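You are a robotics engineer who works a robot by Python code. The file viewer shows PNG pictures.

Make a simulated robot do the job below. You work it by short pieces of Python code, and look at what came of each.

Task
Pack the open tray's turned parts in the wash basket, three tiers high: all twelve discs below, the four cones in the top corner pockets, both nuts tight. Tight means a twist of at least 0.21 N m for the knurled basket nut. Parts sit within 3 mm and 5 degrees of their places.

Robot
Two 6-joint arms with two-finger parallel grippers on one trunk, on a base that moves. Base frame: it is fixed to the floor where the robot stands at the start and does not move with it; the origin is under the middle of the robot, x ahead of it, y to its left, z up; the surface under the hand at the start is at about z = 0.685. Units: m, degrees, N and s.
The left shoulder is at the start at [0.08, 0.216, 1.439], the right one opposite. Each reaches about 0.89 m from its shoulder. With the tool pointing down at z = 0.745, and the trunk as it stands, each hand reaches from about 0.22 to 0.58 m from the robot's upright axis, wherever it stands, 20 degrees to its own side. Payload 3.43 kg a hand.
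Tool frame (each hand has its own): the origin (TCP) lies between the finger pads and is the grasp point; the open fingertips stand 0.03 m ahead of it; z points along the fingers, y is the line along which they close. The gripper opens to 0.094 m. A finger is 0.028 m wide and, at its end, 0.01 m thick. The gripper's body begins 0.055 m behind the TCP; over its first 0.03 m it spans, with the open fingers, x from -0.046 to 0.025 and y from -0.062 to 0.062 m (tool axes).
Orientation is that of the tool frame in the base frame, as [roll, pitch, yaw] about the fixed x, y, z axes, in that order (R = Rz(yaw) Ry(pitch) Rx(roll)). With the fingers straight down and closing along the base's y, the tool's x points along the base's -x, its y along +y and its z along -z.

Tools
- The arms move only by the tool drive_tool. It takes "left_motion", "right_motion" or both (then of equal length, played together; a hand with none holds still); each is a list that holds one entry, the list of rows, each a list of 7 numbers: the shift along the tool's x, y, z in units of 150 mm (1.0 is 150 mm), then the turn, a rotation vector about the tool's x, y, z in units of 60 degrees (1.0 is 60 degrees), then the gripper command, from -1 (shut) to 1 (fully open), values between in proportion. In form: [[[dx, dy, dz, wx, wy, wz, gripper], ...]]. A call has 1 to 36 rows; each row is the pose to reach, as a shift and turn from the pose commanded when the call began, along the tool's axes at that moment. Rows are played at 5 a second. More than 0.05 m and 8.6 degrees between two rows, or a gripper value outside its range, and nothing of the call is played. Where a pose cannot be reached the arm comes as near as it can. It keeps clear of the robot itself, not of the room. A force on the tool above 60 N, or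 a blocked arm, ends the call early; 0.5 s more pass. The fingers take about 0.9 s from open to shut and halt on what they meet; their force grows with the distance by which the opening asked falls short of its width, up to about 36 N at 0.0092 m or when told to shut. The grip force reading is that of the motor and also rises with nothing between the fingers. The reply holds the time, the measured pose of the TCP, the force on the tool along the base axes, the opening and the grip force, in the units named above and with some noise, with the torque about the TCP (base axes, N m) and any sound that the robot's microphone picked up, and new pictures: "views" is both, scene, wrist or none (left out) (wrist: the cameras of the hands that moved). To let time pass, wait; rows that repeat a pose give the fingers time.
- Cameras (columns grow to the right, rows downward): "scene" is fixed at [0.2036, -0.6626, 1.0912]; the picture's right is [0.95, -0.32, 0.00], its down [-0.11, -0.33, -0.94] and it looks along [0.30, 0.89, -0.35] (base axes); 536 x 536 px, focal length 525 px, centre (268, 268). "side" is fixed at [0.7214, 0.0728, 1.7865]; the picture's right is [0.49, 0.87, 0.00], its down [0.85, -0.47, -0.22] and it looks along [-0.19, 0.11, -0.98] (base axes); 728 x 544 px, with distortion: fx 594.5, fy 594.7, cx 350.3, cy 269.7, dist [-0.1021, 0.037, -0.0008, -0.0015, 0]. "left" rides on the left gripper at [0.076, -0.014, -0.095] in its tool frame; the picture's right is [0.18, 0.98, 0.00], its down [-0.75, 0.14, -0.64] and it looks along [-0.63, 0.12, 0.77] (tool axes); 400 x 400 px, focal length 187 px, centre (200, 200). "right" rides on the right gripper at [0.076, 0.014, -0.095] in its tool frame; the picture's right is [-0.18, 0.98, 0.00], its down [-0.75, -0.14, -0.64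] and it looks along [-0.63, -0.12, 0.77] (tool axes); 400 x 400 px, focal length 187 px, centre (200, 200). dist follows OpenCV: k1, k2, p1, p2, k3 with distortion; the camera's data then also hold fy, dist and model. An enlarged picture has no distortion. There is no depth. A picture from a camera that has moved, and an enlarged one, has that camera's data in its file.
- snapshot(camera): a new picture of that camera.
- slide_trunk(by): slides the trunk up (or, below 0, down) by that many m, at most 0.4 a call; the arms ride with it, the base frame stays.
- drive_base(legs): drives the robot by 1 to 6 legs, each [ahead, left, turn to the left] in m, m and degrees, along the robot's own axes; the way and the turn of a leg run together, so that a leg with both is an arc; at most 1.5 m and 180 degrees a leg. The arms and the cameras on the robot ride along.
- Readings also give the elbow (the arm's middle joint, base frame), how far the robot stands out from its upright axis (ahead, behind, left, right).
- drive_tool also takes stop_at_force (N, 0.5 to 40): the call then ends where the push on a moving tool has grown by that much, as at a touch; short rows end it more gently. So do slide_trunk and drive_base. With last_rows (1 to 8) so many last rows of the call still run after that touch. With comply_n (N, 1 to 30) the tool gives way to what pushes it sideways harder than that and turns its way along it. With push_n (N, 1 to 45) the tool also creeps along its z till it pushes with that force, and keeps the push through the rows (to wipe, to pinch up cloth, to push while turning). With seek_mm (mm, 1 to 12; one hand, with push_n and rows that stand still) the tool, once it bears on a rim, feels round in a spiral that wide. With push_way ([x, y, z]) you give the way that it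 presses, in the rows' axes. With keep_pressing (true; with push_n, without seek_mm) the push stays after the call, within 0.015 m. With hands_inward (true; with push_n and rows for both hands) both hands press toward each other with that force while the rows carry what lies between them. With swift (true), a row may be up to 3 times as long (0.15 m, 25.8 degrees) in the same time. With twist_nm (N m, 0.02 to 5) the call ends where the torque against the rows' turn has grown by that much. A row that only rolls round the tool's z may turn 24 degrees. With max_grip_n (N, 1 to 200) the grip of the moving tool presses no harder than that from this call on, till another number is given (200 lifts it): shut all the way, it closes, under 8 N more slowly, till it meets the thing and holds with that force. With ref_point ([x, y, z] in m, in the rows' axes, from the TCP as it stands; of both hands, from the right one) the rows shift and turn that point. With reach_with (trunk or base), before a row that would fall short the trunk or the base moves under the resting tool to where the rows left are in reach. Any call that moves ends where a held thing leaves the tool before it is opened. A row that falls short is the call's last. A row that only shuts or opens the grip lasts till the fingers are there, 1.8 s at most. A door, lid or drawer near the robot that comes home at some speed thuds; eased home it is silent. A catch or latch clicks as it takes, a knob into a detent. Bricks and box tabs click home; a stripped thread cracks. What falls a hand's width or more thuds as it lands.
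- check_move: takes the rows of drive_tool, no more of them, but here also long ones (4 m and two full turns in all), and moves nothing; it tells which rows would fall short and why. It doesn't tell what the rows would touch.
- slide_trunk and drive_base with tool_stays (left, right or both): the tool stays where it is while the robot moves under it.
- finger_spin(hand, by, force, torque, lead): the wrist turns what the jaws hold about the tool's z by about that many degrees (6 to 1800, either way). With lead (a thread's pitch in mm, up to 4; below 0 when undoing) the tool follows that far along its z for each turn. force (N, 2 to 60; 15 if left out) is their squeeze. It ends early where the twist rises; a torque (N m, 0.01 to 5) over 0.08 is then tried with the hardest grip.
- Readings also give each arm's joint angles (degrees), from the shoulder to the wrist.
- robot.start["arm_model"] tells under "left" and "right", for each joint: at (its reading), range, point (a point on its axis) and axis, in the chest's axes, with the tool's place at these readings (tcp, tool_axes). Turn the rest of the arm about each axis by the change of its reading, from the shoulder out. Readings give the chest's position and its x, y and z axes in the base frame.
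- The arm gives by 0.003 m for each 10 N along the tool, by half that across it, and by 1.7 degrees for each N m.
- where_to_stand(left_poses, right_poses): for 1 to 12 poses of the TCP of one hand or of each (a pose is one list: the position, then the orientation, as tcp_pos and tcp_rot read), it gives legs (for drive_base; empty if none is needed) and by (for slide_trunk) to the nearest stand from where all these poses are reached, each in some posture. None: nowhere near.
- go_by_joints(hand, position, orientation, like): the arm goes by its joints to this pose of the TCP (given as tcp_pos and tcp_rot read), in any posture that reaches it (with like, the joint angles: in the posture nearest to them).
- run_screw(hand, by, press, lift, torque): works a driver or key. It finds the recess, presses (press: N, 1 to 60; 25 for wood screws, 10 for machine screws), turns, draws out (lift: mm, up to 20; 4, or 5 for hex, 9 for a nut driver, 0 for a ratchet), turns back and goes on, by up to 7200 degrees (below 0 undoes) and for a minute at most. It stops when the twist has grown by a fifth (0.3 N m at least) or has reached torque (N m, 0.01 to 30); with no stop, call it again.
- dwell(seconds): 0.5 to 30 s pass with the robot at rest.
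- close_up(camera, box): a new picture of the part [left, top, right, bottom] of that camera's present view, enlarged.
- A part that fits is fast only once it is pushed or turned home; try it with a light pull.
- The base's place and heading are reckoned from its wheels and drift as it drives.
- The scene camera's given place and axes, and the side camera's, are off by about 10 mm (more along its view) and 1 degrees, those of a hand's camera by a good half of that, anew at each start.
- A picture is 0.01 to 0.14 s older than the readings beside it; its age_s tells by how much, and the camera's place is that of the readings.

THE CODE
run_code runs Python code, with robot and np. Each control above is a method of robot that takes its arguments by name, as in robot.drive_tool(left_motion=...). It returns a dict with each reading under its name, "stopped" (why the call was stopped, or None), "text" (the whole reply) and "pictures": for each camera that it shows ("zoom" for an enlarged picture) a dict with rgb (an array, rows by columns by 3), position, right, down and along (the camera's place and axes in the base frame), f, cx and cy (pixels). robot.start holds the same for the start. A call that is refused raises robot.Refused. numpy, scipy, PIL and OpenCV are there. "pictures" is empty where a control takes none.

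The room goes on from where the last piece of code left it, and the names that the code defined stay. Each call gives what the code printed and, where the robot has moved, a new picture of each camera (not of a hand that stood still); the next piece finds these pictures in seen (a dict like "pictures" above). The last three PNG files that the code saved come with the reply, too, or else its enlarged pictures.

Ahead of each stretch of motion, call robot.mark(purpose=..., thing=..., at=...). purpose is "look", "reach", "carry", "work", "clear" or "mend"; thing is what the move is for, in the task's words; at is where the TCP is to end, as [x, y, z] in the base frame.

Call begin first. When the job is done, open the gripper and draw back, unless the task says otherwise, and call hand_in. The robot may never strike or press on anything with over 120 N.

Request:
begin()

```text
The code runs in /workdir/runs/start0.
time: 0.0
left_tcp_pos: [0.4221, 0.4604, 0.961]
left_tcp_rot: [179.9, -0.1, -180.0]
left_force: [-0.8, 0.7, -0.5]
left_ft_torque: [0.01, 0.01, -0.03]
left_width: 0.0939
left_grip_force: 0.1
left_joint angles: [35.4, 11.7, 0.0, 98.5, 0.0, -110.2, -35.4]
left_elbow: [0.1685, 0.2779, 1.0921]
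right_tcp_pos: [0.5202, 0.0522, 1.0389]
right_tcp_rot: [179.8, 0.2, -179.9]
right_force: [-0.6, -0.5, -1.6]
right_ft_torque: [0.03, -0.01, 0.03]
right_width: 0.0942
right_grip_force: 0.1
right_joint angles: [-31.3, 29.5, 0.0, 85.9, 0.0, -115.2, 31.2]
right_elbow: [0.2592, -0.1066, 1.1406]
trunk travel left (down, up): [-0.77, 0.07]
robot x, y, heading: [0.0014, 0.0013, 0.0]
stands out: [0.573, 0.332, 0.521, 0.312]
chest position: [0.0007, 0.0, 1.4378]
chest axes: [[1.0, 0.0, -0.0002], [0.0, 1.0, -0.0001], [0.0002, 0.0001, 1.0]]
at 0 s; pictures: scene, right, left, side
```

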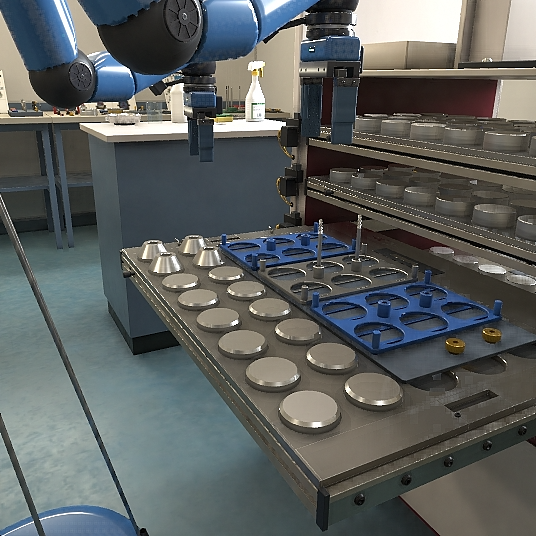

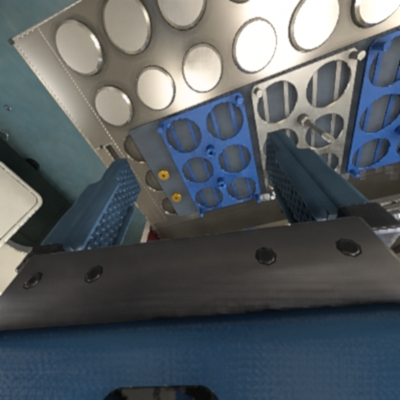

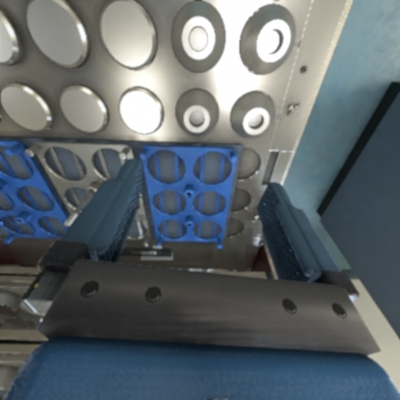

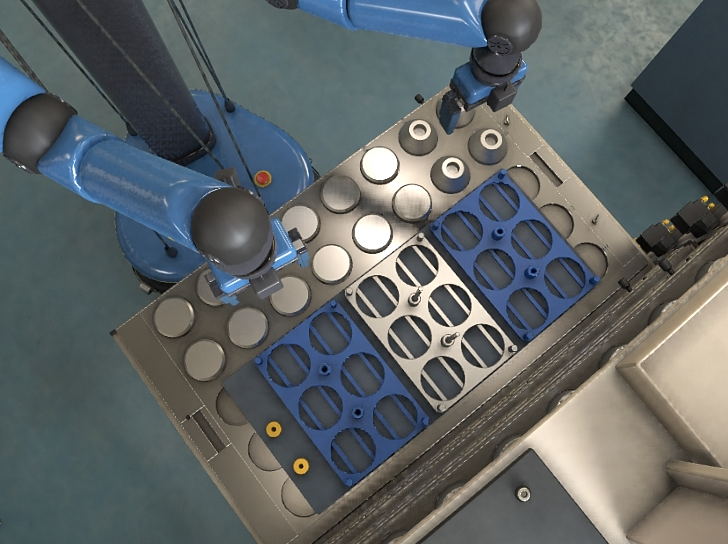

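```python
import numpy as np, cv2
from PIL import Image
print(robot.start.keys())
for k,v in robot.start['pictures'].items():
    print(k,{a:b for a,b in v.items() if a!='rgb'})
print(robot.start['arm_model'])
def save(p,name,s=1):
    im=Image.fromarray(p['rgb'] if isinstance(p,dict) else p)
    if s!=1: im=im.resize((int(im.width*s),int(im.height*s)),Image.LANCZOS)
    im.save(name)
z1=robot.close_up(camera='scene',box=[200,190,400,390])
z2=robot.close_up(camera='scene',box=[336,230,536,430])
z3=robot.close_up(camera='side',box=[330,220,530,420])
for z in (z1,z2,z3):
    p=z['pictures']['zoom'];print({a:(b if a!='rgb' else b.shape) for a,b in p.items()})
```

```text
dict_keys(['stopped', 'text', 'time', 'left_tcp_pos', 'left_tcp_rot', 'left_force', 'left_ft_torque', 'left_width', 'left_grip_force', 'left_joint angles', 'left_elbow', 'right_tcp_pos', 'right_tcp_rot', 'right_force', 'right_ft_torque', 'right_width', 'right_grip_force', 'right_joint angles', 'right_elbow', 'trunk travel left (down, up)', 'robot x, y, heading', 'stands out', 'chest position', 'chest axes', 'pictures', 'arm_model'])
scene {'position': array([ 0.2036, -0.6626,  1.0912]), 'right': array([ 0.9461, -0.3239,  0.    ]), 'down': array([-0.1121, -0.3275, -0.9382]), 'along': array([ 0.3038,  0.8876, -0.3462]), 'f': 525.4, 'cx': 268.0, 'cy': 268.0, 'age_s': 0.06}
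right {'position': array([0.4428, 0.0678, 1.1333]), 'right': array([0.1831, 0.9831, 0.001 ]), 'down': array([ 0.7528, -0.1408,  0.643 ]), 'along': array([ 0.6322, -0.117 , -0.7659]), 'f': 186.7, 'cx': 200.0, 'cy': 200.0, 'age_s': 0.032}
left {'position': array([0.3467, 0.4456, 1.0551]), 'right': array([-0.1837,  0.983 ,  0.001 ]), 'down': array([0.7537, 0.1403, 0.642 ]), 'along': array([ 0.6309,  0.1187, -0.7667]), 'f': 186.7, 'cx': 200.0, 'cy': 200.0, 'age_s': 0.056}
side {'position': array([0.7214, 0.0728, 1.7865]), 'right': array([0.4862, 0.8738, 0.    ]), 'down': array([ 0.8522, -0.4742, -0.2212]), 'along': array([-0.1933,  0.1075, -0.9752]), 'f': 594.5, 'cx': 350.3, 'cy': 269.7, 'fy': 594.7, 'dist': array([-0.1021,  0.037 , -0.0008, -0.0015,  0.    ]), 'model': 'radial', 'age_s': 0.072}
{'left': {'at': [35.42, 11.7, 0.0, 98.51, 0.0, -110.21, -35.42], 'range': [[-107.0, 107.0], [-66.0, 124.0], [0.0, 0.0], [2.0, 147.0], [-164.0, 164.0], [-115.0, 115.0], [-172.0, 172.0]], 'point': [[0.0797, 0.2155, 0.1021], [0.0797, 0.2155, 0.0003], [0.0977, 0.2283, -0.1062], [0.1692, 0.2791, -0.3471], [0.2573, 0.3418, -0.3467], [0.4225, 0.4592, -0.272], [0.4225, 0.4592, -0.342]], 'axis': [[-0.0002, -0.0001, 1.0], [0.5795, -0.8149, 0.0], [0.0, 0.0, 0.0], [0.5795, -0.8149, 0.0], [-0.7647, -0.5438, -0.3457], [0.5796, -0.8149, 0.0], [-0.0002, -0.0002, 1.0]], 'slides': [False, False, False, False, False, False, False], 'tcp': [0.4225, 0.4593, -0.477], 'tool_axes': [[-1.0, 0.0, -0.0002], [0.0, 1.0, 0.0002], [0.0002, 0.0002, -1.0]]}, 'right': {'at': [-31.29, 29.51, 0.0, 85.91, -0.02, -115.17, 31.24], 'range': [[-107.0, 107.0], [-66.0, 124.0], [0.0, 0.0], [2.0, 147.0], [-164.0, 164.0], [-115.0, 115.0], [-172.0, 172.0]], 'point': [[0.0797, -0.2158, 0.1021], [0.0797, -0.2158, 0.0002], [0.1255,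 -0.188, -0.0944], [0.2598, -0.1063, -0.2969], [0.3518, -0.0504, -0.2867], [0.5185, 0.0509, -0.194], [0.5188, 0.0511, -0.264]], 'axis': [[0.0002, 0.0001, -1.0], [0.5194, -0.8545, 0.0], [0.0, 0.0, 0.0], [0.5194, -0.8545, 0.0], [0.7717, 0.4691, 0.4294], [0.5192, -0.8546, 0.0004], [0.0041, 0.0021, -1.0]], 'slides': [False, False, False, False, False, False, False], 'tcp': [0.5193, 0.0513, -0.399], 'tool_axes': [[-1.0, -0.0007, -0.0041], [-0.0007, 1.0, 0.0021], [0.0041, 0.0021, -1.0]]}}
{'position': array([ 0.2036, -0.6626,  1.0912]), 'right': array([ 0.9461, -0.3239,  0.    ]), 'down': array([-0.1121, -0.3275, -0.9382]), 'along': array([ 0.3038,  0.8876, -0.3462]), 'f': 1408.0, 'cx': 182.2, 'cy': 209.0, 'age_s': 0.06, 'rgb': (536, 536, 3)}
{'position': array([ 0.2036, -0.6626,  1.0912]), 'right': array([ 0.9461, -0.3239,  0.    ]), 'down': array([-0.1121, -0.3275, -0.9382]), 'along': array([ 0.3038,  0.8876, -0.3462]), 'f': 1408.0, 'cx': -182.2, 'cy': 101.8, 'age_s': 0.06, 'rgb': (536, 536, 3)}
{'position': array([0.7214, 0.0728, 1.7865]), 'right': array([0.4862, 0.8738, 0.    ]), 'down': array([ 0.8522, -0.4742, -0.2212]), 'along': array([-0.1933,  0.1075, -0.9752]), 'f': 1589.5, 'cx': 146.7, 'cy': 134.0, 'age_s': 0.072, 'rgb': (543, 728, 3)}
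at 0 s; pictures: 002_zoom.png, 003_zoom.png, 004_zoom.png
```

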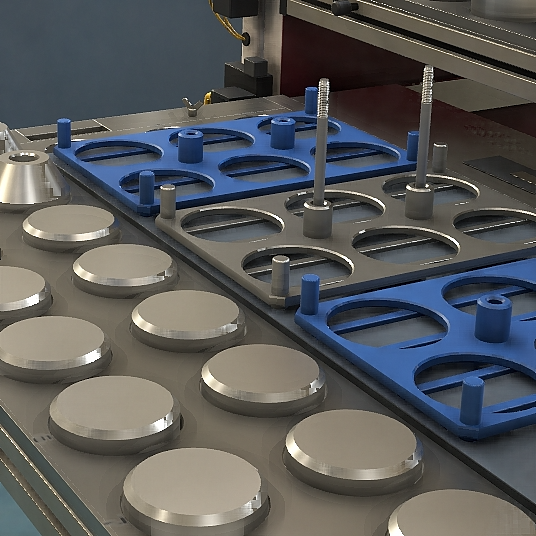

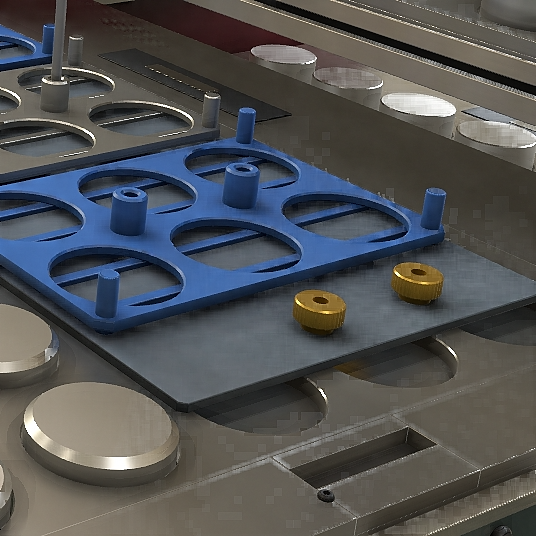

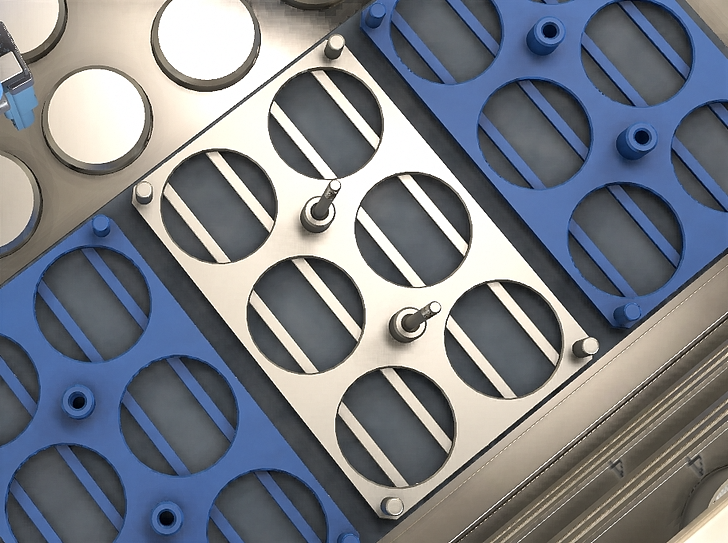

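```python
import pickle,os
def mosaic(cam,box,scale):
    # tiles of enlarged pictures into one undistorted pinhole image
    base=robot.start['pictures'][cam]
    H,W=base['rgb'].shape[:2]
    tw,th=W/scale,H/scale
    F=base['f']*scale
    x0,y0,x1,y1=box
    tiles=[]
    xs=np.arange(x0,x1,tw*0.85); ys=np.arange(y0,y1,th*0.85)
    for y in ys:
        for x in xs:
            l=min(x,W-tw); t=min(y,H-th)
            p=robot.close_up(camera=cam,box=[float(l),float(t),float(l+tw),float(t+th)])['pictures']['zoom']
            tiles.append(p)
    CX=(base['cx']-x0)*scale; CY=(base['cy']-y0)*scale
    OW,OH=int((x1-x0)*scale),int((y1-y0)*scale)
    acc=np.zeros((OH,OW,3),np.float32); wt=np.zeros((OH,OW),np.float32)
    for p in tiles:
        s=F/p['f']
        # pixel-centre convention: continuous coords, pixel i covers [i,i+1]
        M=np.array([[s,0,CX-s*p['cx']+0.5*s-0.5],[0,s,CY-s*p['cy']+0.5*s-0.5]])
        h,w=p['rgb'].shape[:2]
        ww=np.minimum(np.minimum(np.arange(w),np.arange(w)[::-1])[None,:],np.minimum(np.arange(h),np.arange(h)[::-1])[:,None]).astype(np.float32)+0.01
        ww=ww**2
        a=cv2.warpAffine(p['rgb'].astype(np.float32),M,(OW,OH),flags=cv2.INTER_CUBIC,borderMode=cv2.BORDER_REPLICATE)
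        b=cv2.warpAffine(ww,M,(OW,OH))
        acc+=a*b[...,None]; wt+=b
    img=np.clip(acc/np.maximum(wt,1e-6)[...,None],0,255).astype(np.uint8)
    p=tiles[0]
    return dict(rgb=img,position=p['position'],right=p['right'],down=p['down'],along=p['along'],f=F,cx=CX,cy=CY)
Ms=mosaic('side',[100,80,660,544],4)
Mc=mosaic('scene',[110,200,536,450],4)
save(Ms,'ms.png');save(Mc,'mc.png')
print(Ms['rgb'].shape,Mc['rgb'].shape,Ms['f'],Ms['cx'],Ms['cy'],Mc['cx'],Mc['cy'])
```

```text
(1856, 2240, 3) (1000, 1704, 3) 2378.0 1001.2 758.8 632.0 272.0
at 0 s; pictures: mc.png
```

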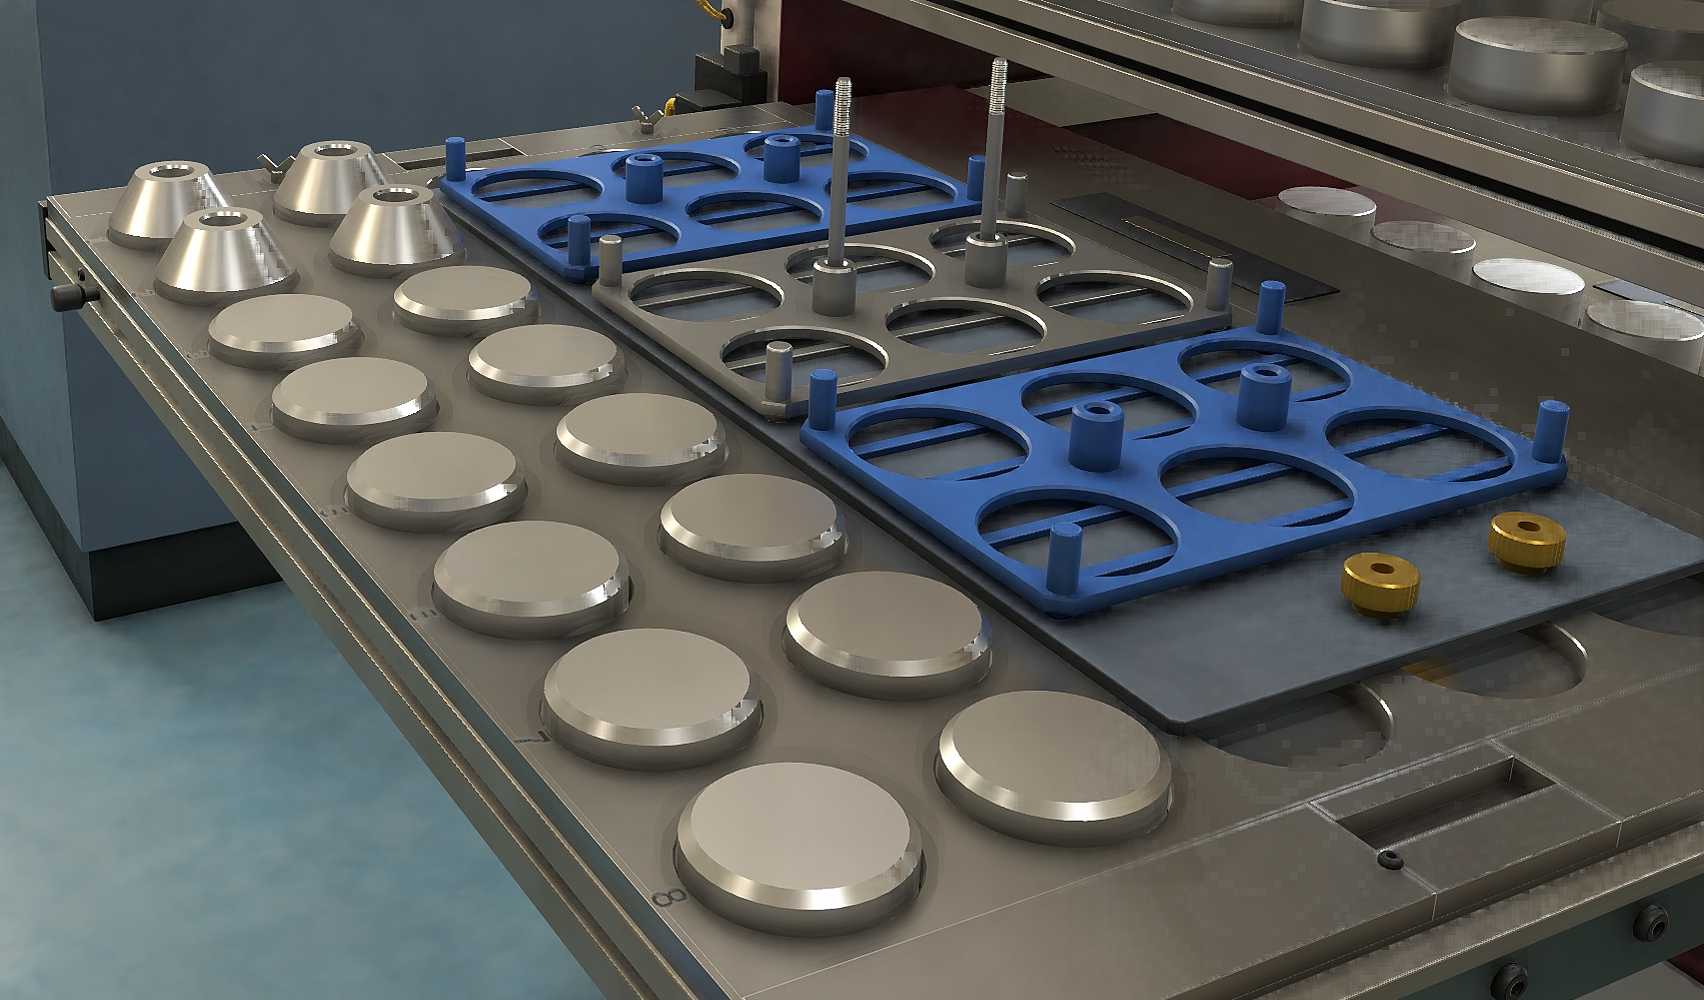

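View /workdir/runs/start0/ms.png

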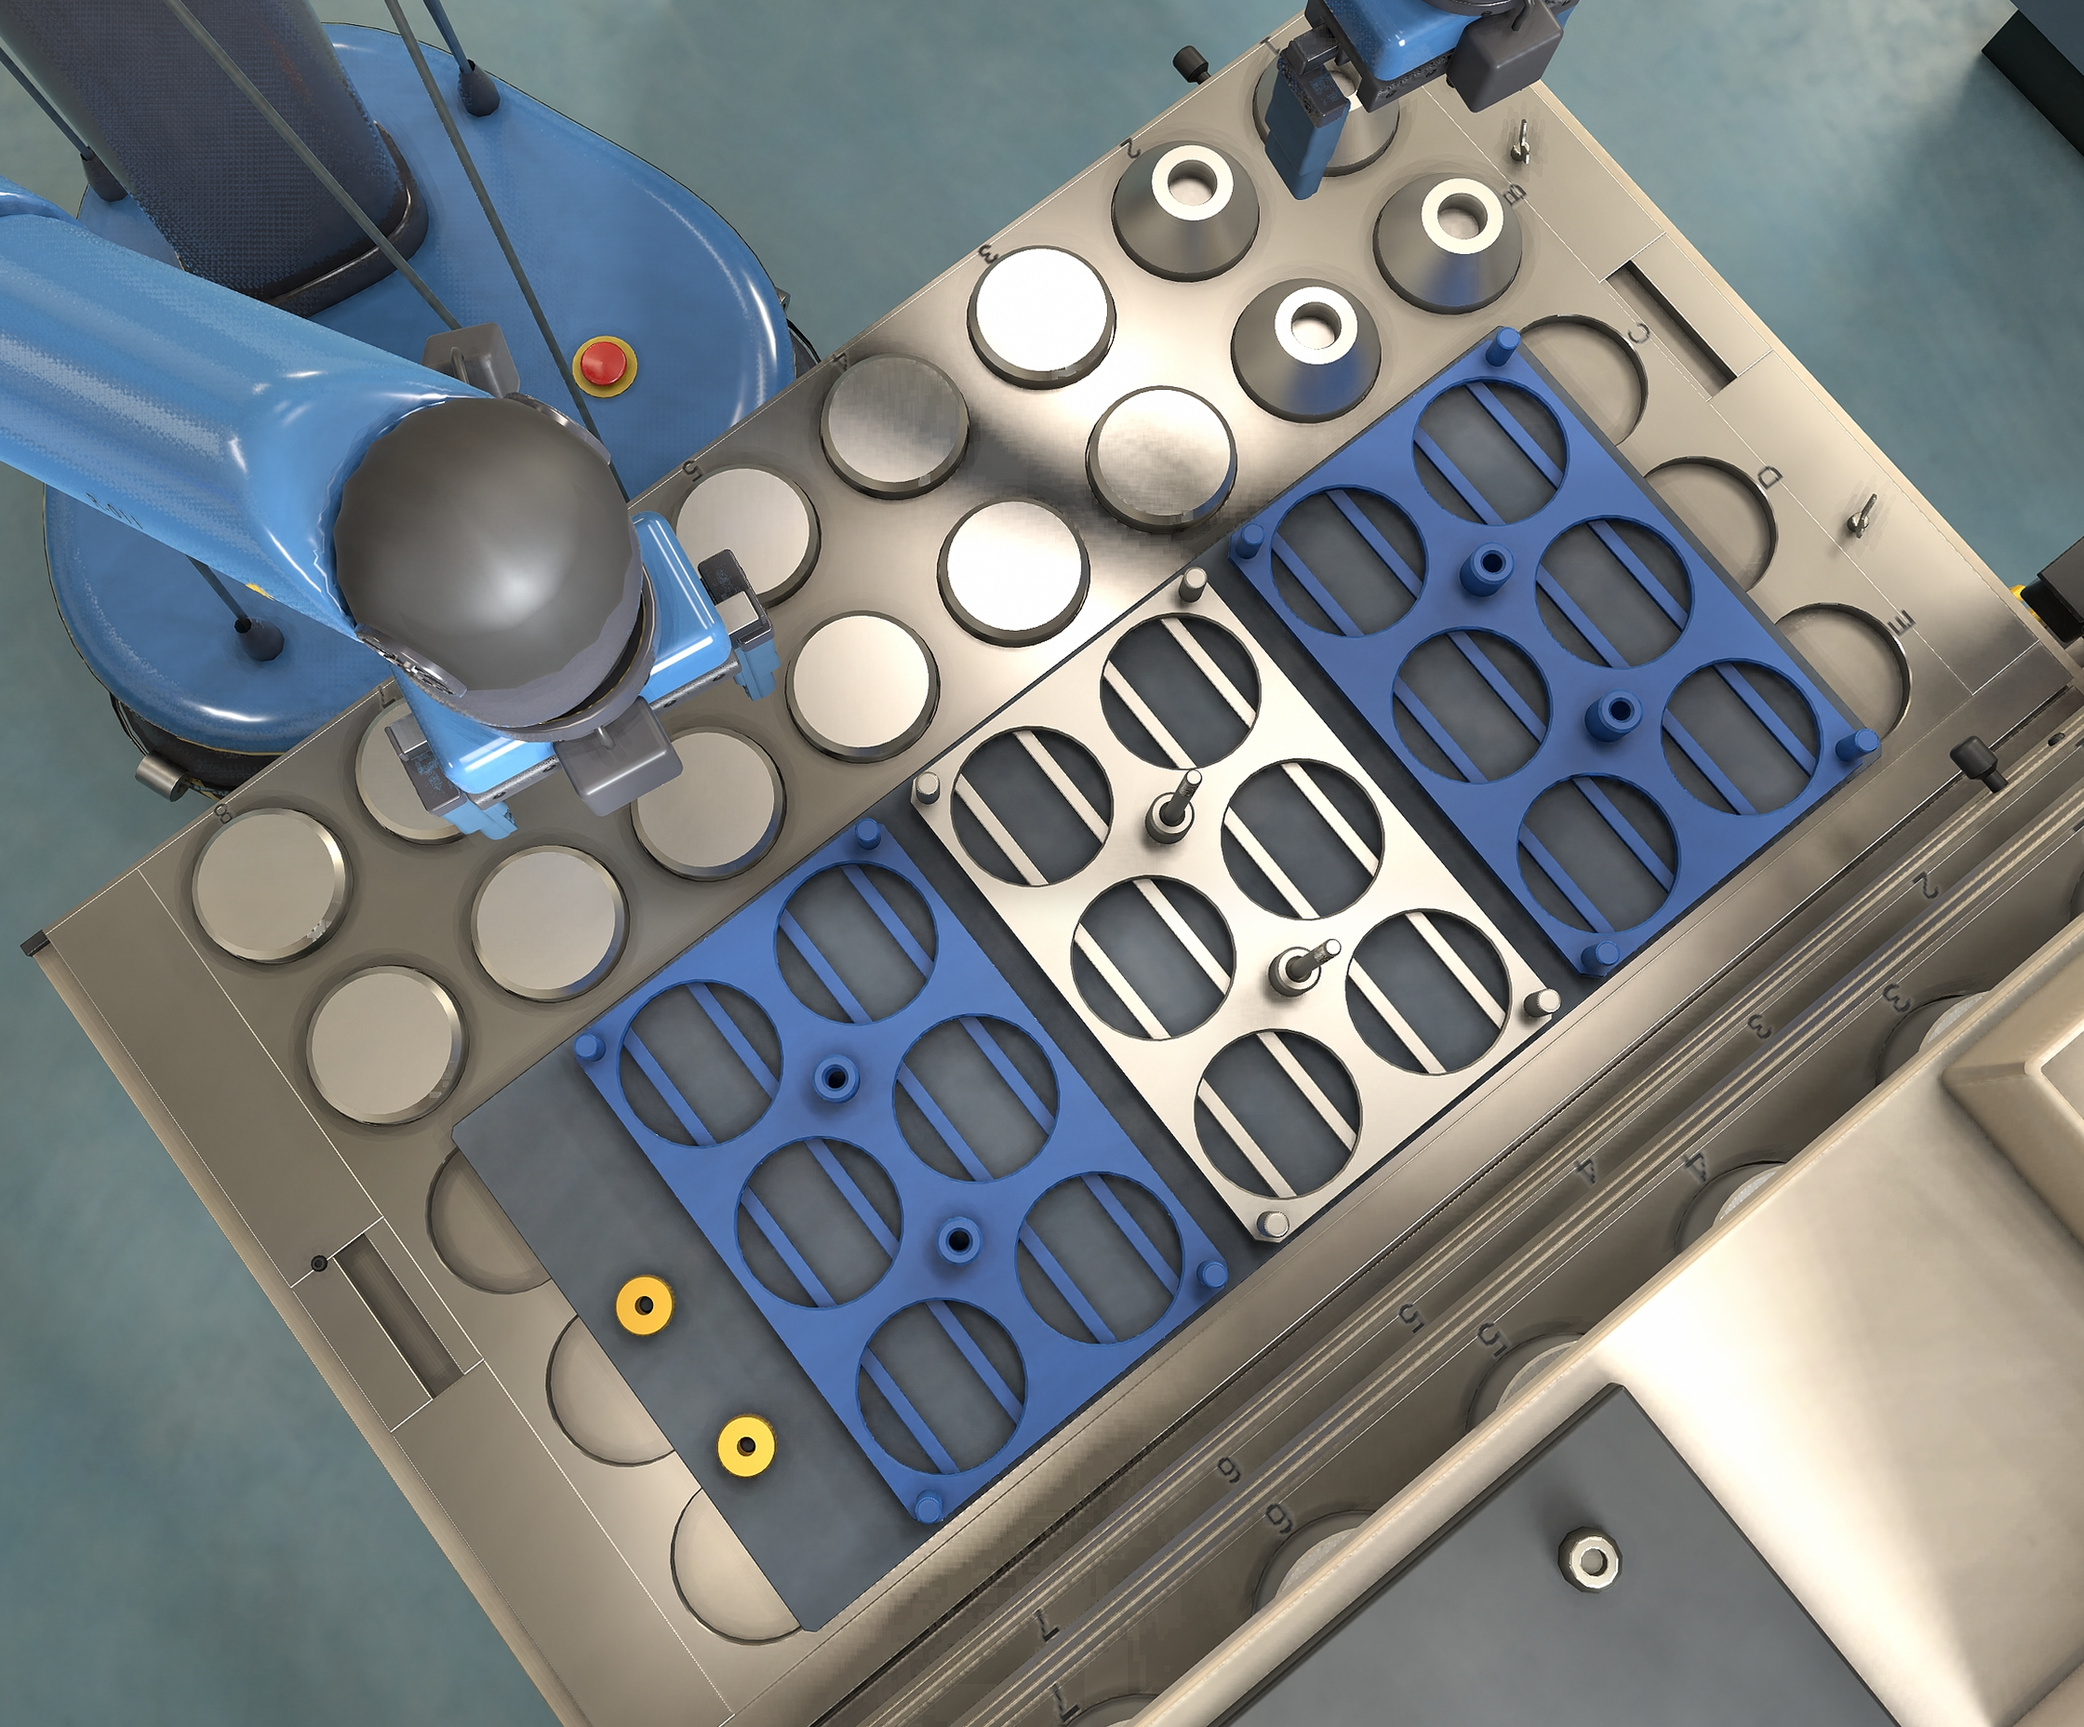

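```python
Mr=mosaic('right',[0,0,400,240],4)
Ml=mosaic('left',[0,0,400,270],4)
save(Mr,'mr.png');save(Ml,'ml.png')
for M in (Mr,Ml): print({a:b for a,b in M.items() if a!='rgb'})
```

```text
{'position': array([0.4428, 0.0678, 1.1333]), 'right': array([0.1831, 0.9831, 0.001 ]), 'down': array([ 0.7528, -0.1408,  0.643 ]), 'along': array([ 0.6322, -0.117 , -0.7659]), 'f': 746.8, 'cx': 800.0, 'cy': 800.0}
{'position': array([0.3467, 0.4456, 1.0551]), 'right': array([-0.1837,  0.983 ,  0.001 ]), 'down': array([0.7537, 0.1403, 0.642 ]), 'along': array([ 0.6309,  0.1187, -0.7667]), 'f': 746.8, 'cx': 800.0, 'cy': 800.0}
at 0 s; pictures: mr.png, ml.png
```

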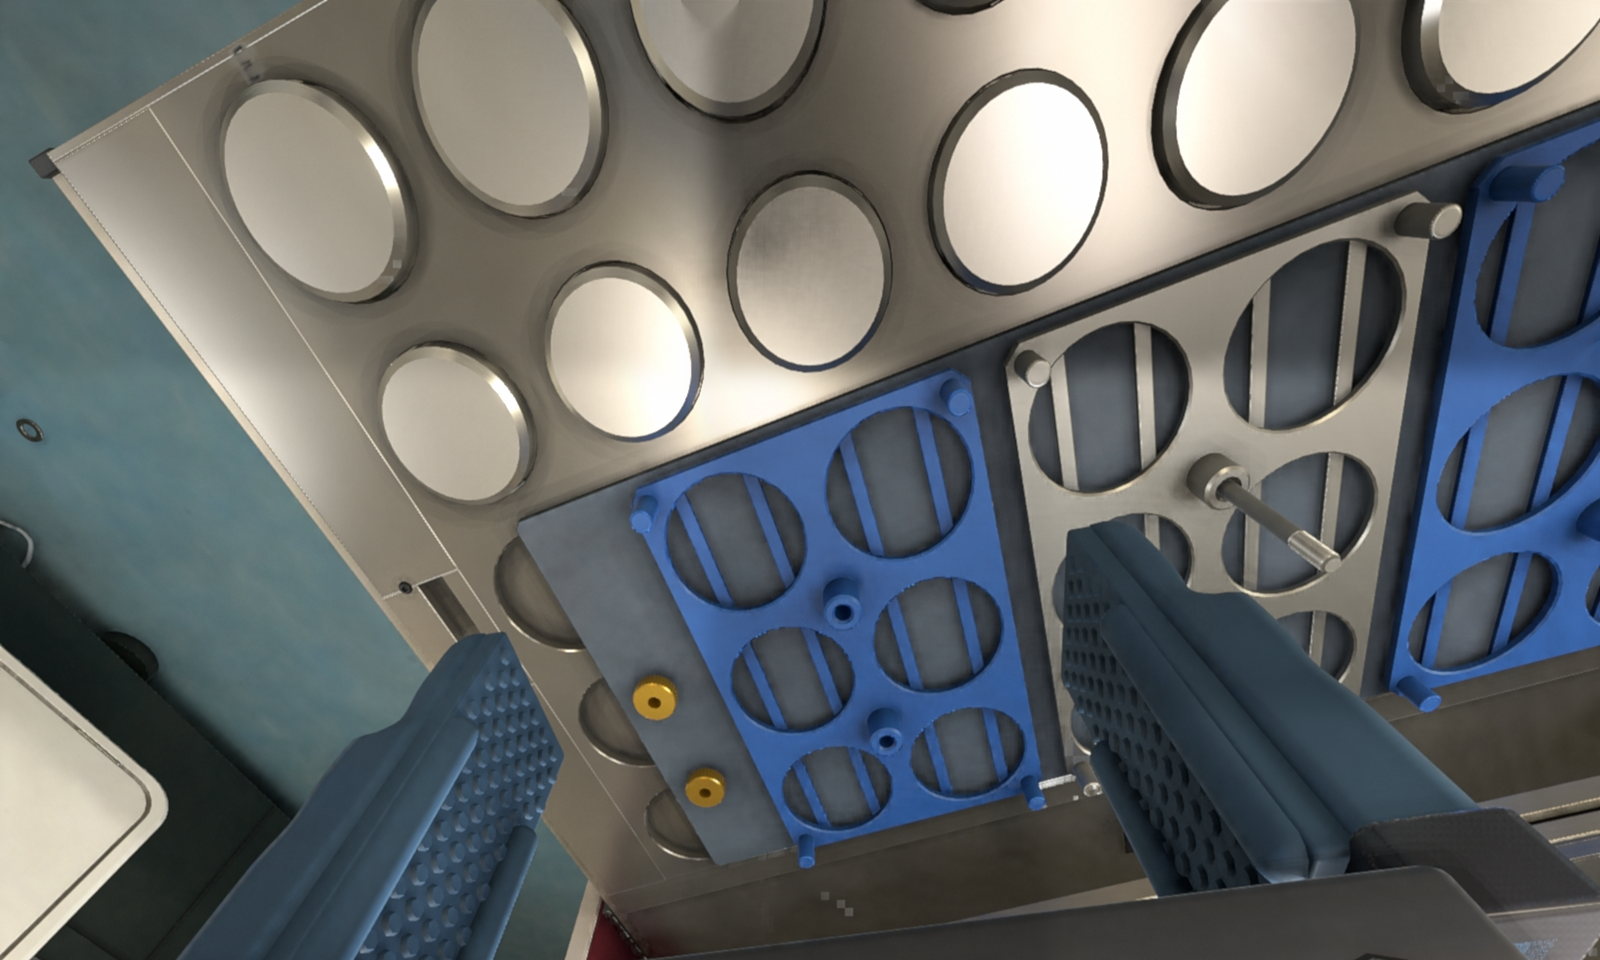

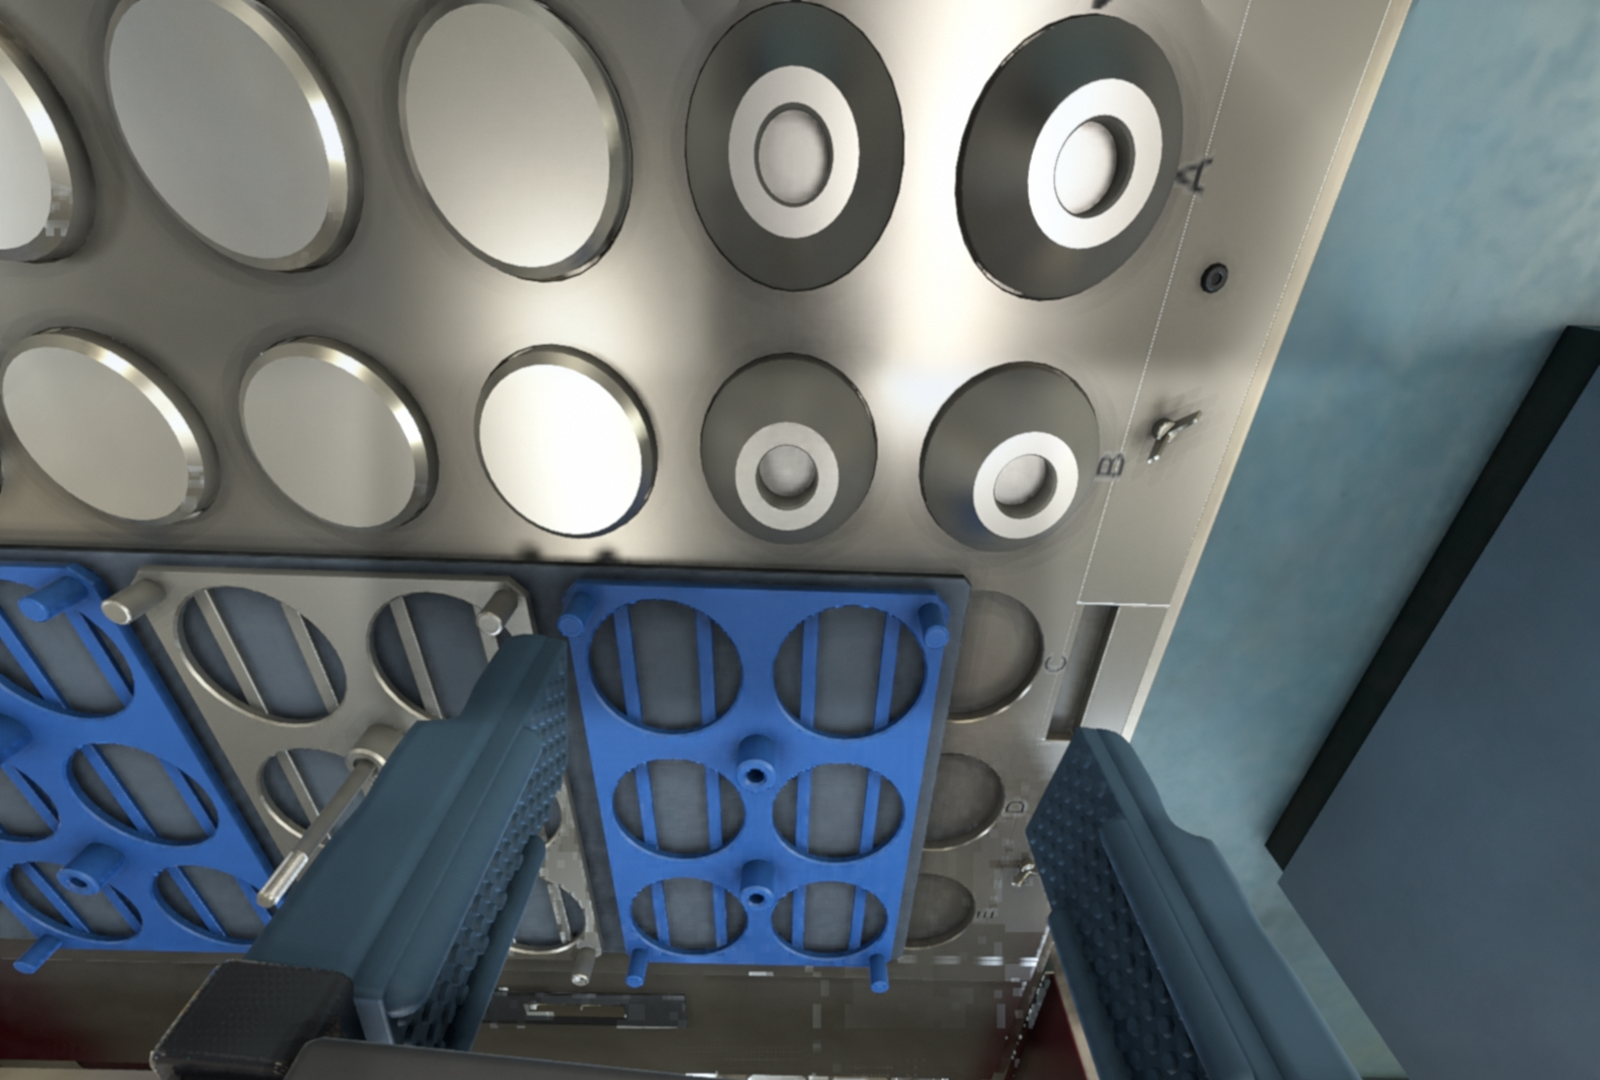

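```python
from scipy.optimize import least_squares
from scipy.spatial.transform import Rotation as Rot
np.set_printoptions(precision=4,suppress=True,linewidth=160)
k=2240/2100
side=dict(RP1=(873,837),RP2=(592,1056),RP3=(1223,1283),RP4=(936,1521),RS1=(843,1087),RS2=(967,1250),BP1=(1205,583),BP2=(935,792),BP3=(1559,1007),BP4=(1286,1232),rod1=(1203,783),rod2=(1343,954),LP1=(1520,341),LP2=(1262,541),LP3=(1881,746),LP4=(1618,961),LS1=(1505,567),LS2=(1633,715),N1=(649,1315),N2=(752,1457),A2=(1202,184),B1=(1473,217),B2=(1326,328),A3=(1050,313),B3=(1172,455),A4=(901,424),B4=(1022,570),B5=(867,686),B7=(551,927),B8=(385,1052),A8=(268,887))
side={a:(b[0]*k,b[1]*k) for a,b in side.items()}
scene=dict(RP1=(823,373),RP2=(1065,528),RP3=(1273,285),RP4=(1554,405),RS1=(1098,409),RS2=(1265,372),BP1=(610,239),BP2=(779,345),BP3=(1017,175),BP4=(1221,262),rod1=(843,79),rod2=(1000,59),LP1=(455,140),LP2=(579,218),LP3=(825,92),LP4=(978,158),LS1=(644,159),LS2=(782,141),N1=(1381,568),N2=(1528,526),A1=(169,171),A2=(224,218),B1=(336,150),B2=(395,195),A3=(285,319),A4=(356,385),A8=(799,821),B3=(467,289),B4=(548,351),B5=(641,423),B7=(889,612),B8=(1055,741))
right=dict(RP1=(958,402),RP2=(641,520),RP3=(1037,802),RP4=(807,860),RS1=(843,611),RS2=(887,741),N1=(654,701),N2=(705,792),BP1=(1444,219),BP2=(1037,373),rod1=(1331,564),LP2=(1547,181),LP4=(1428,702))
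left=dict(LP1=(937,636),LP2=(571,625),LP3=(880,986),LP4=(635,981),LS1=(756,775),LS2=(757,898),BP1=(491,624),BP2=(116,610),BP3=(580,980),RP1=(35,607),RS2=(78,881),RP3=(26,967),rod1=(266,901),A1=(1095,163),A2=(793,151),B1=(1026,485),B2=(787,476))
def camR(p):
    R=np.array([p['right'],p['down'],p['along']]).T
    u,s,vt=np.linalg.svd(R); return u@vt
def corr(p,d):
    R=camR(p); q=dict(p)
    q['position']=p['position']+R@d[:3]
    R2=R@Rot.from_rotvec(d[3:6]).as_matrix()
    q['right'],q['down'],q['along']=R2.T
    return q
def proj(p,X):
    X=np.asarray(X,float)-p['position']
    z=X@p['along']
    return np.stack([p['cx']+p['f']*(X@p['right'])/z,p['cy']+p['f']*(X@p['down'])/z],-1)
def ray(p,uv):
    d=p['along']+p['right']*(uv[0]-p['cx'])/p['f']+p['down']*(uv[1]-p['cy'])/p['f']; return d/np.linalg.norm(d)
def onz(p,uv,z):
    d=ray(p,uv); return p['position']+d*(z-p['position'][2])/d[2]
views=[(Ms,side),(Mc,scene),(Mr,right),(Ml,left)]
names=sorted(set(sum([list(v.keys()) for _,v in views],[])))
X0=np.array([onz(Ms,side[n],0.8) if n in side else onz(Mc,scene[n],0.8) for n in names])
groups=[['RP1','RP2','RP3','RP4','LP1','LP2','LP3','LP4'],['BP1','BP2','BP3','BP4'],['A3','A4','A8','B3','B4','B5','B7','B8']]
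def res(x):
    D=x[:24].reshape(4,6); X=x[24:].reshape(-1,3); r=[]
    for i,(M,v) in enumerate(views):
        q=corr(M,D[i])
        for n,uv in v.items(): r+=list((proj(q,X[names.index(n)])-uv)/1.0)
        s=1 if i<2 else .55
        r+=list(D[i,:3]/(s*np.array([.006,.006,.012])))+list(D[i,3:]/(s*np.radians(.6)))
    for g in groups:
        z=np.array([X[names.index(n),2] for n in g]); r+=list((z-z.mean())/0.0003)
    return np.array(r)
s=least_squares(res,np.r_[np.zeros(24),X0.ravel()],x_scale=0.001)
D0=s.x[:24].reshape(4,6);P={n:s.x[24:].reshape(-1,3)[i] for i,n in enumerate(names)}
print(np.sqrt(np.mean(s.fun**2)),np.abs(s.fun).max());print(D0[:,:3]*1000,np.degrees(D0[:,3:]))
for n in names: print(n,P[n])
C=np.linalg.inv(s.jac.T@s.jac);print(np.sqrt(np.diag(C))[24:].reshape(-1,3)[names.index('rod1')])
```

```text
11.461976369121556 111.86097714499408
[[-42.3506  -7.6336  59.2554]
 [-27.5234 -16.9417  70.9979]
 [ 23.9323  -9.8328  13.3834]
 [-26.4986  14.6894  -1.9123]] [[ 0.9524  2.7256 -0.0276]
 [ 0.4502 -0.2657  0.4551]
 [ 1.0989  0.2019  1.0118]
 [ 4.5931  5.121   0.5675]]
A1 [0.3068 0.5338 0.7505]
A2 [0.3276 0.4387 0.7515]
A3 [0.3433 0.3566 0.7209]
A4 [0.3586 0.2644 0.721 ]
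A8 [ 0.4152 -0.098   0.7196]
B1 [0.4067 0.5553 0.7448]
B2 [0.4223 0.458  0.7471]
B3 [0.4358 0.3707 0.7206]
B4 [0.4506 0.278  0.7206]
B5 [0.4643 0.186  0.7206]
B7 [0.4935 0.0053 0.7202]
B8 [ 0.5076 -0.0853  0.7197]
BP1 [0.5052 0.3446 0.7458]
BP2 [0.5306 0.1903 0.7436]
BP3 [0.7482 0.3858 0.7419]
BP4 [0.771  0.2222 0.7437]
LP1 [0.4741 0.5385 0.7489]
LP2 [0.4997 0.3775 0.7493]
LP3 [0.7204 0.5797 0.7469]
LP4 [0.7438 0.4173 0.7456]
LS1 [0.5649 0.4714 0.7472]
LS2 [0.6534 0.4877 0.7426]
N1 [ 0.6659 -0.0358  0.7265]
N2 [ 0.7395 -0.0251  0.7257]
RP1 [0.5361 0.1575 0.7452]
RP2 [ 0.556  -0.004   0.7476]
RP3 [0.7594 0.159  0.7594]
RP4 [0.7974 0.0307 0.7468]
RS1 [0.6222 0.0852 0.7452]
RS2 [0.716  0.1081 0.7295]
rod1 [0.5969 0.2771 0.8352]
rod2 [0.6807 0.2839 0.8369]
[0.0031 0.0023 0.0036]
at 0 s; pictures: none, as the robot has not moved
```

```python
s=least_squares(res,np.r_[np.zeros(24),X0.ravel()],x_scale=0.001,loss='soft_l1')
D0=s.x[:24].reshape(4,6);P={n:s.x[24:].reshape(-1,3)[i] for i,n in enumerate(names)}
print(D0[:,:3]*1000,np.degrees(D0[:,3:]))
for i,(M,v) in enumerate(views):
    q=corr(M,D0[i])
    print(i,{n:tuple(np.round(proj(q,P[n])-uv).astype(int).tolist()) for n,uv in v.items()})
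```

```text
[[  1.582   -2.5168 -10.6159]
 [-12.3442   0.264    0.6923]
 [  1.6362   8.9426  11.499 ]
 [ -2.002   -4.0928  -0.5561]] [[-0.3218 -0.2303 -0.0111]
 [ 0.6028  0.1793 -0.6016]
 [-0.0797  0.1418  0.194 ]
 [ 0.513  -0.1501 -0.252 ]]
0 {'RP1': (1, -1), 'RP2': (-1, -3), 'RP3': (-1, 1), 'RP4': (0, 0), 'RS1': (0, -1), 'RS2': (0, 0), 'BP1': (0, 0), 'BP2': (0, -2), 'BP3': (0, 0), 'BP4': (0, 1), 'rod1': (1, 0), 'rod2': (0, 0), 'LP1': (0, 0), 'LP2': (1, -3), 'LP3': (0, 0), 'LP4': (0, 0), 'LS1': (-1, 0), 'LS2': (0, 0), 'N1': (0, 0), 'N2': (0, 0), 'A2': (-2, -1), 'B1': (0, 0), 'B2': (-1, 0), 'A3': (0, 0), 'B3': (0, 1), 'A4': (0, 0), 'B4': (0, 1), 'B5': (0, 0), 'B7': (0, 0), 'B8': (0, -1), 'A8': (0, 1)}
1 {'RP1': (0, 1), 'RP2': (0, 0), 'RP3': (-1, 0), 'RP4': (0, -1), 'RS1': (0, 0), 'RS2': (0, 0), 'BP1': (1, 0), 'BP2': (1, 1), 'BP3': (0, 0), 'BP4': (-1, 0), 'rod1': (1, 0), 'rod2': (0, 0), 'LP1': (0, 1), 'LP2': (0, 1), 'LP3': (0, 1), 'LP4': (1, 1), 'LS1': (0, 0), 'LS2': (0, 0), 'N1': (0, 0), 'N2': (0, 0), 'A1': (1, 0), 'A2': (-1, 0), 'B1': (-1, 0), 'B2': (1, 0), 'A3': (0, -1), 'A4': (0, 0), 'A8': (-1, 0), 'B3': (-1, -1), 'B4': (-1, -1), 'B5': (0, 0), 'B7': (0, 0), 'B8': (0, 1)}
2 {'RP1': (0, 0), 'RP2': (0, 1), 'RP3': (-1, -1), 'RP4': (0, 0), 'RS1': (0, 1), 'RS2': (0, -1), 'N1': (0, 0), 'N2': (0, -1), 'BP1': (1, 1), 'BP2': (0, 0), 'rod1': (0, -1), 'LP2': (0, 0), 'LP4': (1, 0)}
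3 {'LP1': (0, 0), 'LP2': (0, 0), 'LP3': (0, 0), 'LP4': (-2, -1), 'LS1': (0, 0), 'LS2': (0, 0), 'BP1': (-1, -2), 'BP2': (0, 1), 'BP3': (-1, -1), 'RP1': (-1, 1), 'RS2': (0, 0), 'RP3': (248, 5), 'rod1': (-1, -1), 'A1': (0, 0), 'A2': (0, 1), 'B1': (0, 0), 'B2': (0, 0)}
at 0 s; pictures: none, as the robot has not moved
```

```python
left['RP4']=left.pop('RP3')
s=least_squares(res,np.r_[np.zeros(24),X0.ravel()],x_scale=0.001,loss='soft_l1')
D0=s.x[:24].reshape(4,6);P={n:s.x[24:].reshape(-1,3)[i] for i,n in enumerate(names)}
print(np.c_[D0[:,:3]*1000,np.degrees(D0[:,3:])])
for n in names: print(n,P[n])
C=np.linalg.inv(s.jac.T@s.jac);print(np.sqrt(np.diag(C))[24:].reshape(-1,3)[names.index('rod1')])
for a,b in [('rod1','rod2'),('RS1','RS2'),('LS1','LS2'),('BP1','BP2'),('BP1','BP3'),('RP1','RP2'),('RP1','RP3'),('LP1','LP2'),('LP1','LP3'),('A8','A3'),('B8','B3'),('A3','B3'),('A8','B8')]:
    d=P[b]-P[a];print(a,b,np.linalg.norm(d[:2]).round(4),np.degrees(np.arctan2(d[1],d[0])).round(2))
# top-down rectified view
def ortho(p,z,xr,yr,res=0.0004):
    xs=np.arange(xr[1],xr[0],-res); ys=np.arange(yr[1],yr[0],-res)
    XX,YY=np.meshgrid(xs,ys,indexing='ij')
    uv=proj(p,np.stack([XX,YY,np.full_like(XX,z)],-1)).astype(np.float32)-0.5
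    return cv2.remap(p['rgb'],uv[...,0],uv[...,1],cv2.INTER_CUBIC)
zz=robot.close_up(camera='scene',box=[250,0,536,286])
```

```text
[[  2.3731  -2.7186 -10.3051  -0.3312  -0.2867  -0.0225]
 [-12.2359   0.1111   0.9067   0.6054   0.1737  -0.6179]
 [  1.3246   8.9115  11.4028  -0.0946   0.1635   0.179 ]
 [ -1.9929  -4.2754  -0.4943   0.498   -0.2294  -0.2405]]
A1 [0.3204 0.535  0.7323]
A2 [0.336  0.4377 0.7326]
A3 [0.3517 0.3406 0.7082]
A4 [0.3677 0.2435 0.7084]
A8 [ 0.427  -0.1446  0.7084]
B1 [0.4203 0.5505 0.7323]
B2 [0.4351 0.4533 0.732 ]
B3 [0.4503 0.3567 0.7083]
B4 [0.4661 0.2594 0.7083]
B5 [0.4808 0.1619 0.7084]
B7 [ 0.512  -0.0315  0.7084]
B8 [ 0.5268 -0.129   0.7085]
BP1 [0.5221 0.3304 0.7371]
BP2 [0.5481 0.1635 0.7373]
BP3 [0.7828 0.3708 0.7373]
BP4 [0.8092 0.2047 0.7372]
LP1 [0.4903 0.5335 0.7371]
LP2 [0.5163 0.3667 0.7371]
LP3 [0.7519 0.5745 0.737 ]
LP4 [0.7778 0.4072 0.737 ]
LS1 [0.5869 0.4635 0.737 ]
LS2 [0.6808 0.4781 0.7367]
N1 [ 0.6985 -0.0728  0.718 ]
N2 [ 0.778  -0.0604  0.718 ]
RP1 [0.5537 0.1269 0.737 ]
RP2 [ 0.5798 -0.0389  0.7368]
RP3 [0.8149 0.1677 0.737 ]
RP4 [0.8415 0.0018 0.7368]
RS1 [0.6508 0.0573 0.7362]
RS2 [0.7444 0.0718 0.7365]
rod1 [0.6188 0.2602 0.8337]
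rod2 [0.7127 0.2747 0.8337]
[0.0052 0.0028 0.0046]
rod1 rod2 0.095 8.76
RS1 RS2 0.0947 8.78
LS1 LS2 0.095 8.84
BP1 BP2 0.1689 -81.15
BP1 BP3 0.2639 8.82
RP1 RP2 0.1679 -81.06
RP1 RP3 0.2644 8.88
LP1 LP2 0.1688 -81.12
LP1 LP3 0.2648 8.9
A8 A3 0.4911 98.82
B8 B3 0.4917 98.95
A3 B3 0.0999 9.24
A8 B8 0.101 8.89
at 0 s; pictures: 072_zoom.png
```

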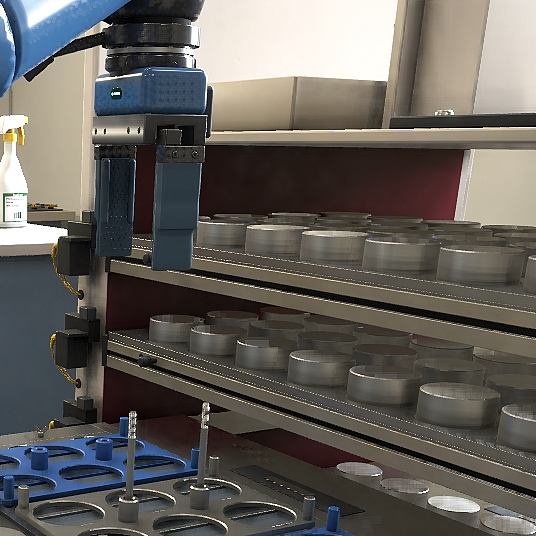

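```python
from scipy.ndimage import map_coordinates, gaussian_filter
TH=np.radians(8.85); C0=(P['rod1']+P['rod2'])/2; C0[2]=0
RW=Rot.from_euler('z',TH).as_matrix()
W2B=lambda w: np.asarray(w)@RW.T+C0
B2W=lambda b: (np.asarray(b)-C0)@RW
for n in names: print(n,(B2W(P[n])*1000).round(1))
Q=[corr(M,D0[i]) for i,(M,v) in enumerate(views)]
def circ(c,r,n=72,a0=0,a1=360):
    a=np.radians(np.linspace(a0,a1,n,endpoint=False))
    return np.asarray(c)+r*np.stack([np.cos(a),np.sin(a),0*a],-1)
def crop(p,c,half,scale,circles=(),pts=()):
    uv=proj(p,c); s=scale
    M=np.array([[s,0,half*s-s*uv[0]+0.5*s-0.5],[0,s,half*s-s*uv[1]+0.5*s-0.5]])
    im=cv2.warpAffine(p['rgb'],M,(int(2*half*s),int(2*half*s)),flags=cv2.INTER_CUBIC)
    for cc,r in circles:
        for q in (proj(p,circ(cc,r,48))-uv)*s+half*s-0.5:
            cv2.circle(im,tuple(np.round(q*16).astype(int).tolist()),16,(255,0,0),-1,cv2.LINE_AA,4)
    for X in pts:
        q=(proj(p,X)-uv)*s+half*s-0.5
        cv2.circle(im,tuple(np.round(q*16).astype(int).tolist()),24,(0,255,0),-1,cv2.LINE_AA,4)
    return im
def zoomat(cam,p,X,halfpx):
    # p: corrected full-size camera; returns enlarged picture about X
    uv=proj(p,X)
    if cam=='side':
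        x=(uv[0]-p['cx'])/p['f'];y=(uv[1]-p['cy'])/p['f'];r2=x*x+y*y;g=1-0.1021*r2+0.037*r2*r2
        uv=np.array([p['cx']+p['f']*x*g,p['cy']+p['f']*y*g]); W,H=728,544
    elif cam=='scene': W=H=536
    else: W=H=400
    hw=halfpx; hh=halfpx*H/W
    l=float(np.clip(uv[0]-hw,0,W-2*hw)); t=float(np.clip(uv[1]-hh,0,H-2*hh))
    return robot.close_up(camera=cam,box=[l,t,l+2*hw,t+2*hh])['pictures']['zoom']
SC=corr(robot.start['pictures']['scene'],D0[1]); SD=corr(robot.start['pictures']['side'],D0[0])
za=corr(zoomat('scene',SC,P['A8']-[0,0,.008],42),D0[1])
zb=corr(zoomat('scene',SC,P['A2']-[0,0,.015],30),D0[1])
zc=corr(zoomat('scene',SC,P['N1']-[0,0,.005],20),D0[1])
zd=corr(zoomat('scene',SC,P['RP2']-[-0.02,-0.02,.02],42),D0[1])
ze=corr(zoomat('scene',SC,P['rod1']-[0,0,.06],42),D0[1])
zf=corr(zoomat('scene',SC,P['RS1']-[0,0,.02],30),D0[1])
save(np.vstack([np.hstack([z['rgb'] for z in (za,zb,zc)]),np.hstack([z['rgb'] for z in (zd,ze,zf)])]),'a.png')
```

```text
A1 [-300.1  317.5  732.3]
A2 [-299.6  219.   732.6]
A3 [-299.   120.6  708.2]
A4 [-298.2   22.2  708.4]
A8 [-299.3 -370.4  708.4]
B1 [-199.   317.5  732.3]
B2 [-199.3  219.1  732. ]
B3 [-199.2  121.3  708.3]
B4 [-198.5   22.7  708.3]
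B5 [-199.   -75.8  708.4]
B7 [-198.  -271.7  708.4]
B8 [-198.3 -370.4  708.5]
BP1 [-132.3   84.3  737.1]
BP2 [-132.3  -84.6  737.3]
BP3 [131.6  84.2 737.3]
BP4 [132.1 -84.1 737.2]
LP1 [-132.5  289.9  737.1]
LP2 [-132.4  121.1  737.1]
LP3 [132.3 290.2 737. ]
LP4 [132.2 120.9 737. ]
LS1 [-47.8 205.9 737. ]
LS2 [ 47.2 205.9 736.7]
N1 [ -20.  -341.2  718. ]
N2 [  60.4 -341.1  718. ]
RP1 [-132.4 -121.6  737. ]
RP2 [-132.1 -289.5  736.8]
RP3 [ 132.  -121.4  737. ]
RP4 [ 132.8 -289.5  736.8]
RS1 [ -47.1 -205.3  736.2]
RS2 [  47.6 -205.4  736.5]
rod1 [-47.5   0.1 833.7]
rod2 [ 47.5  -0.1 833.7]
at 0 s; pictures: a.png
```

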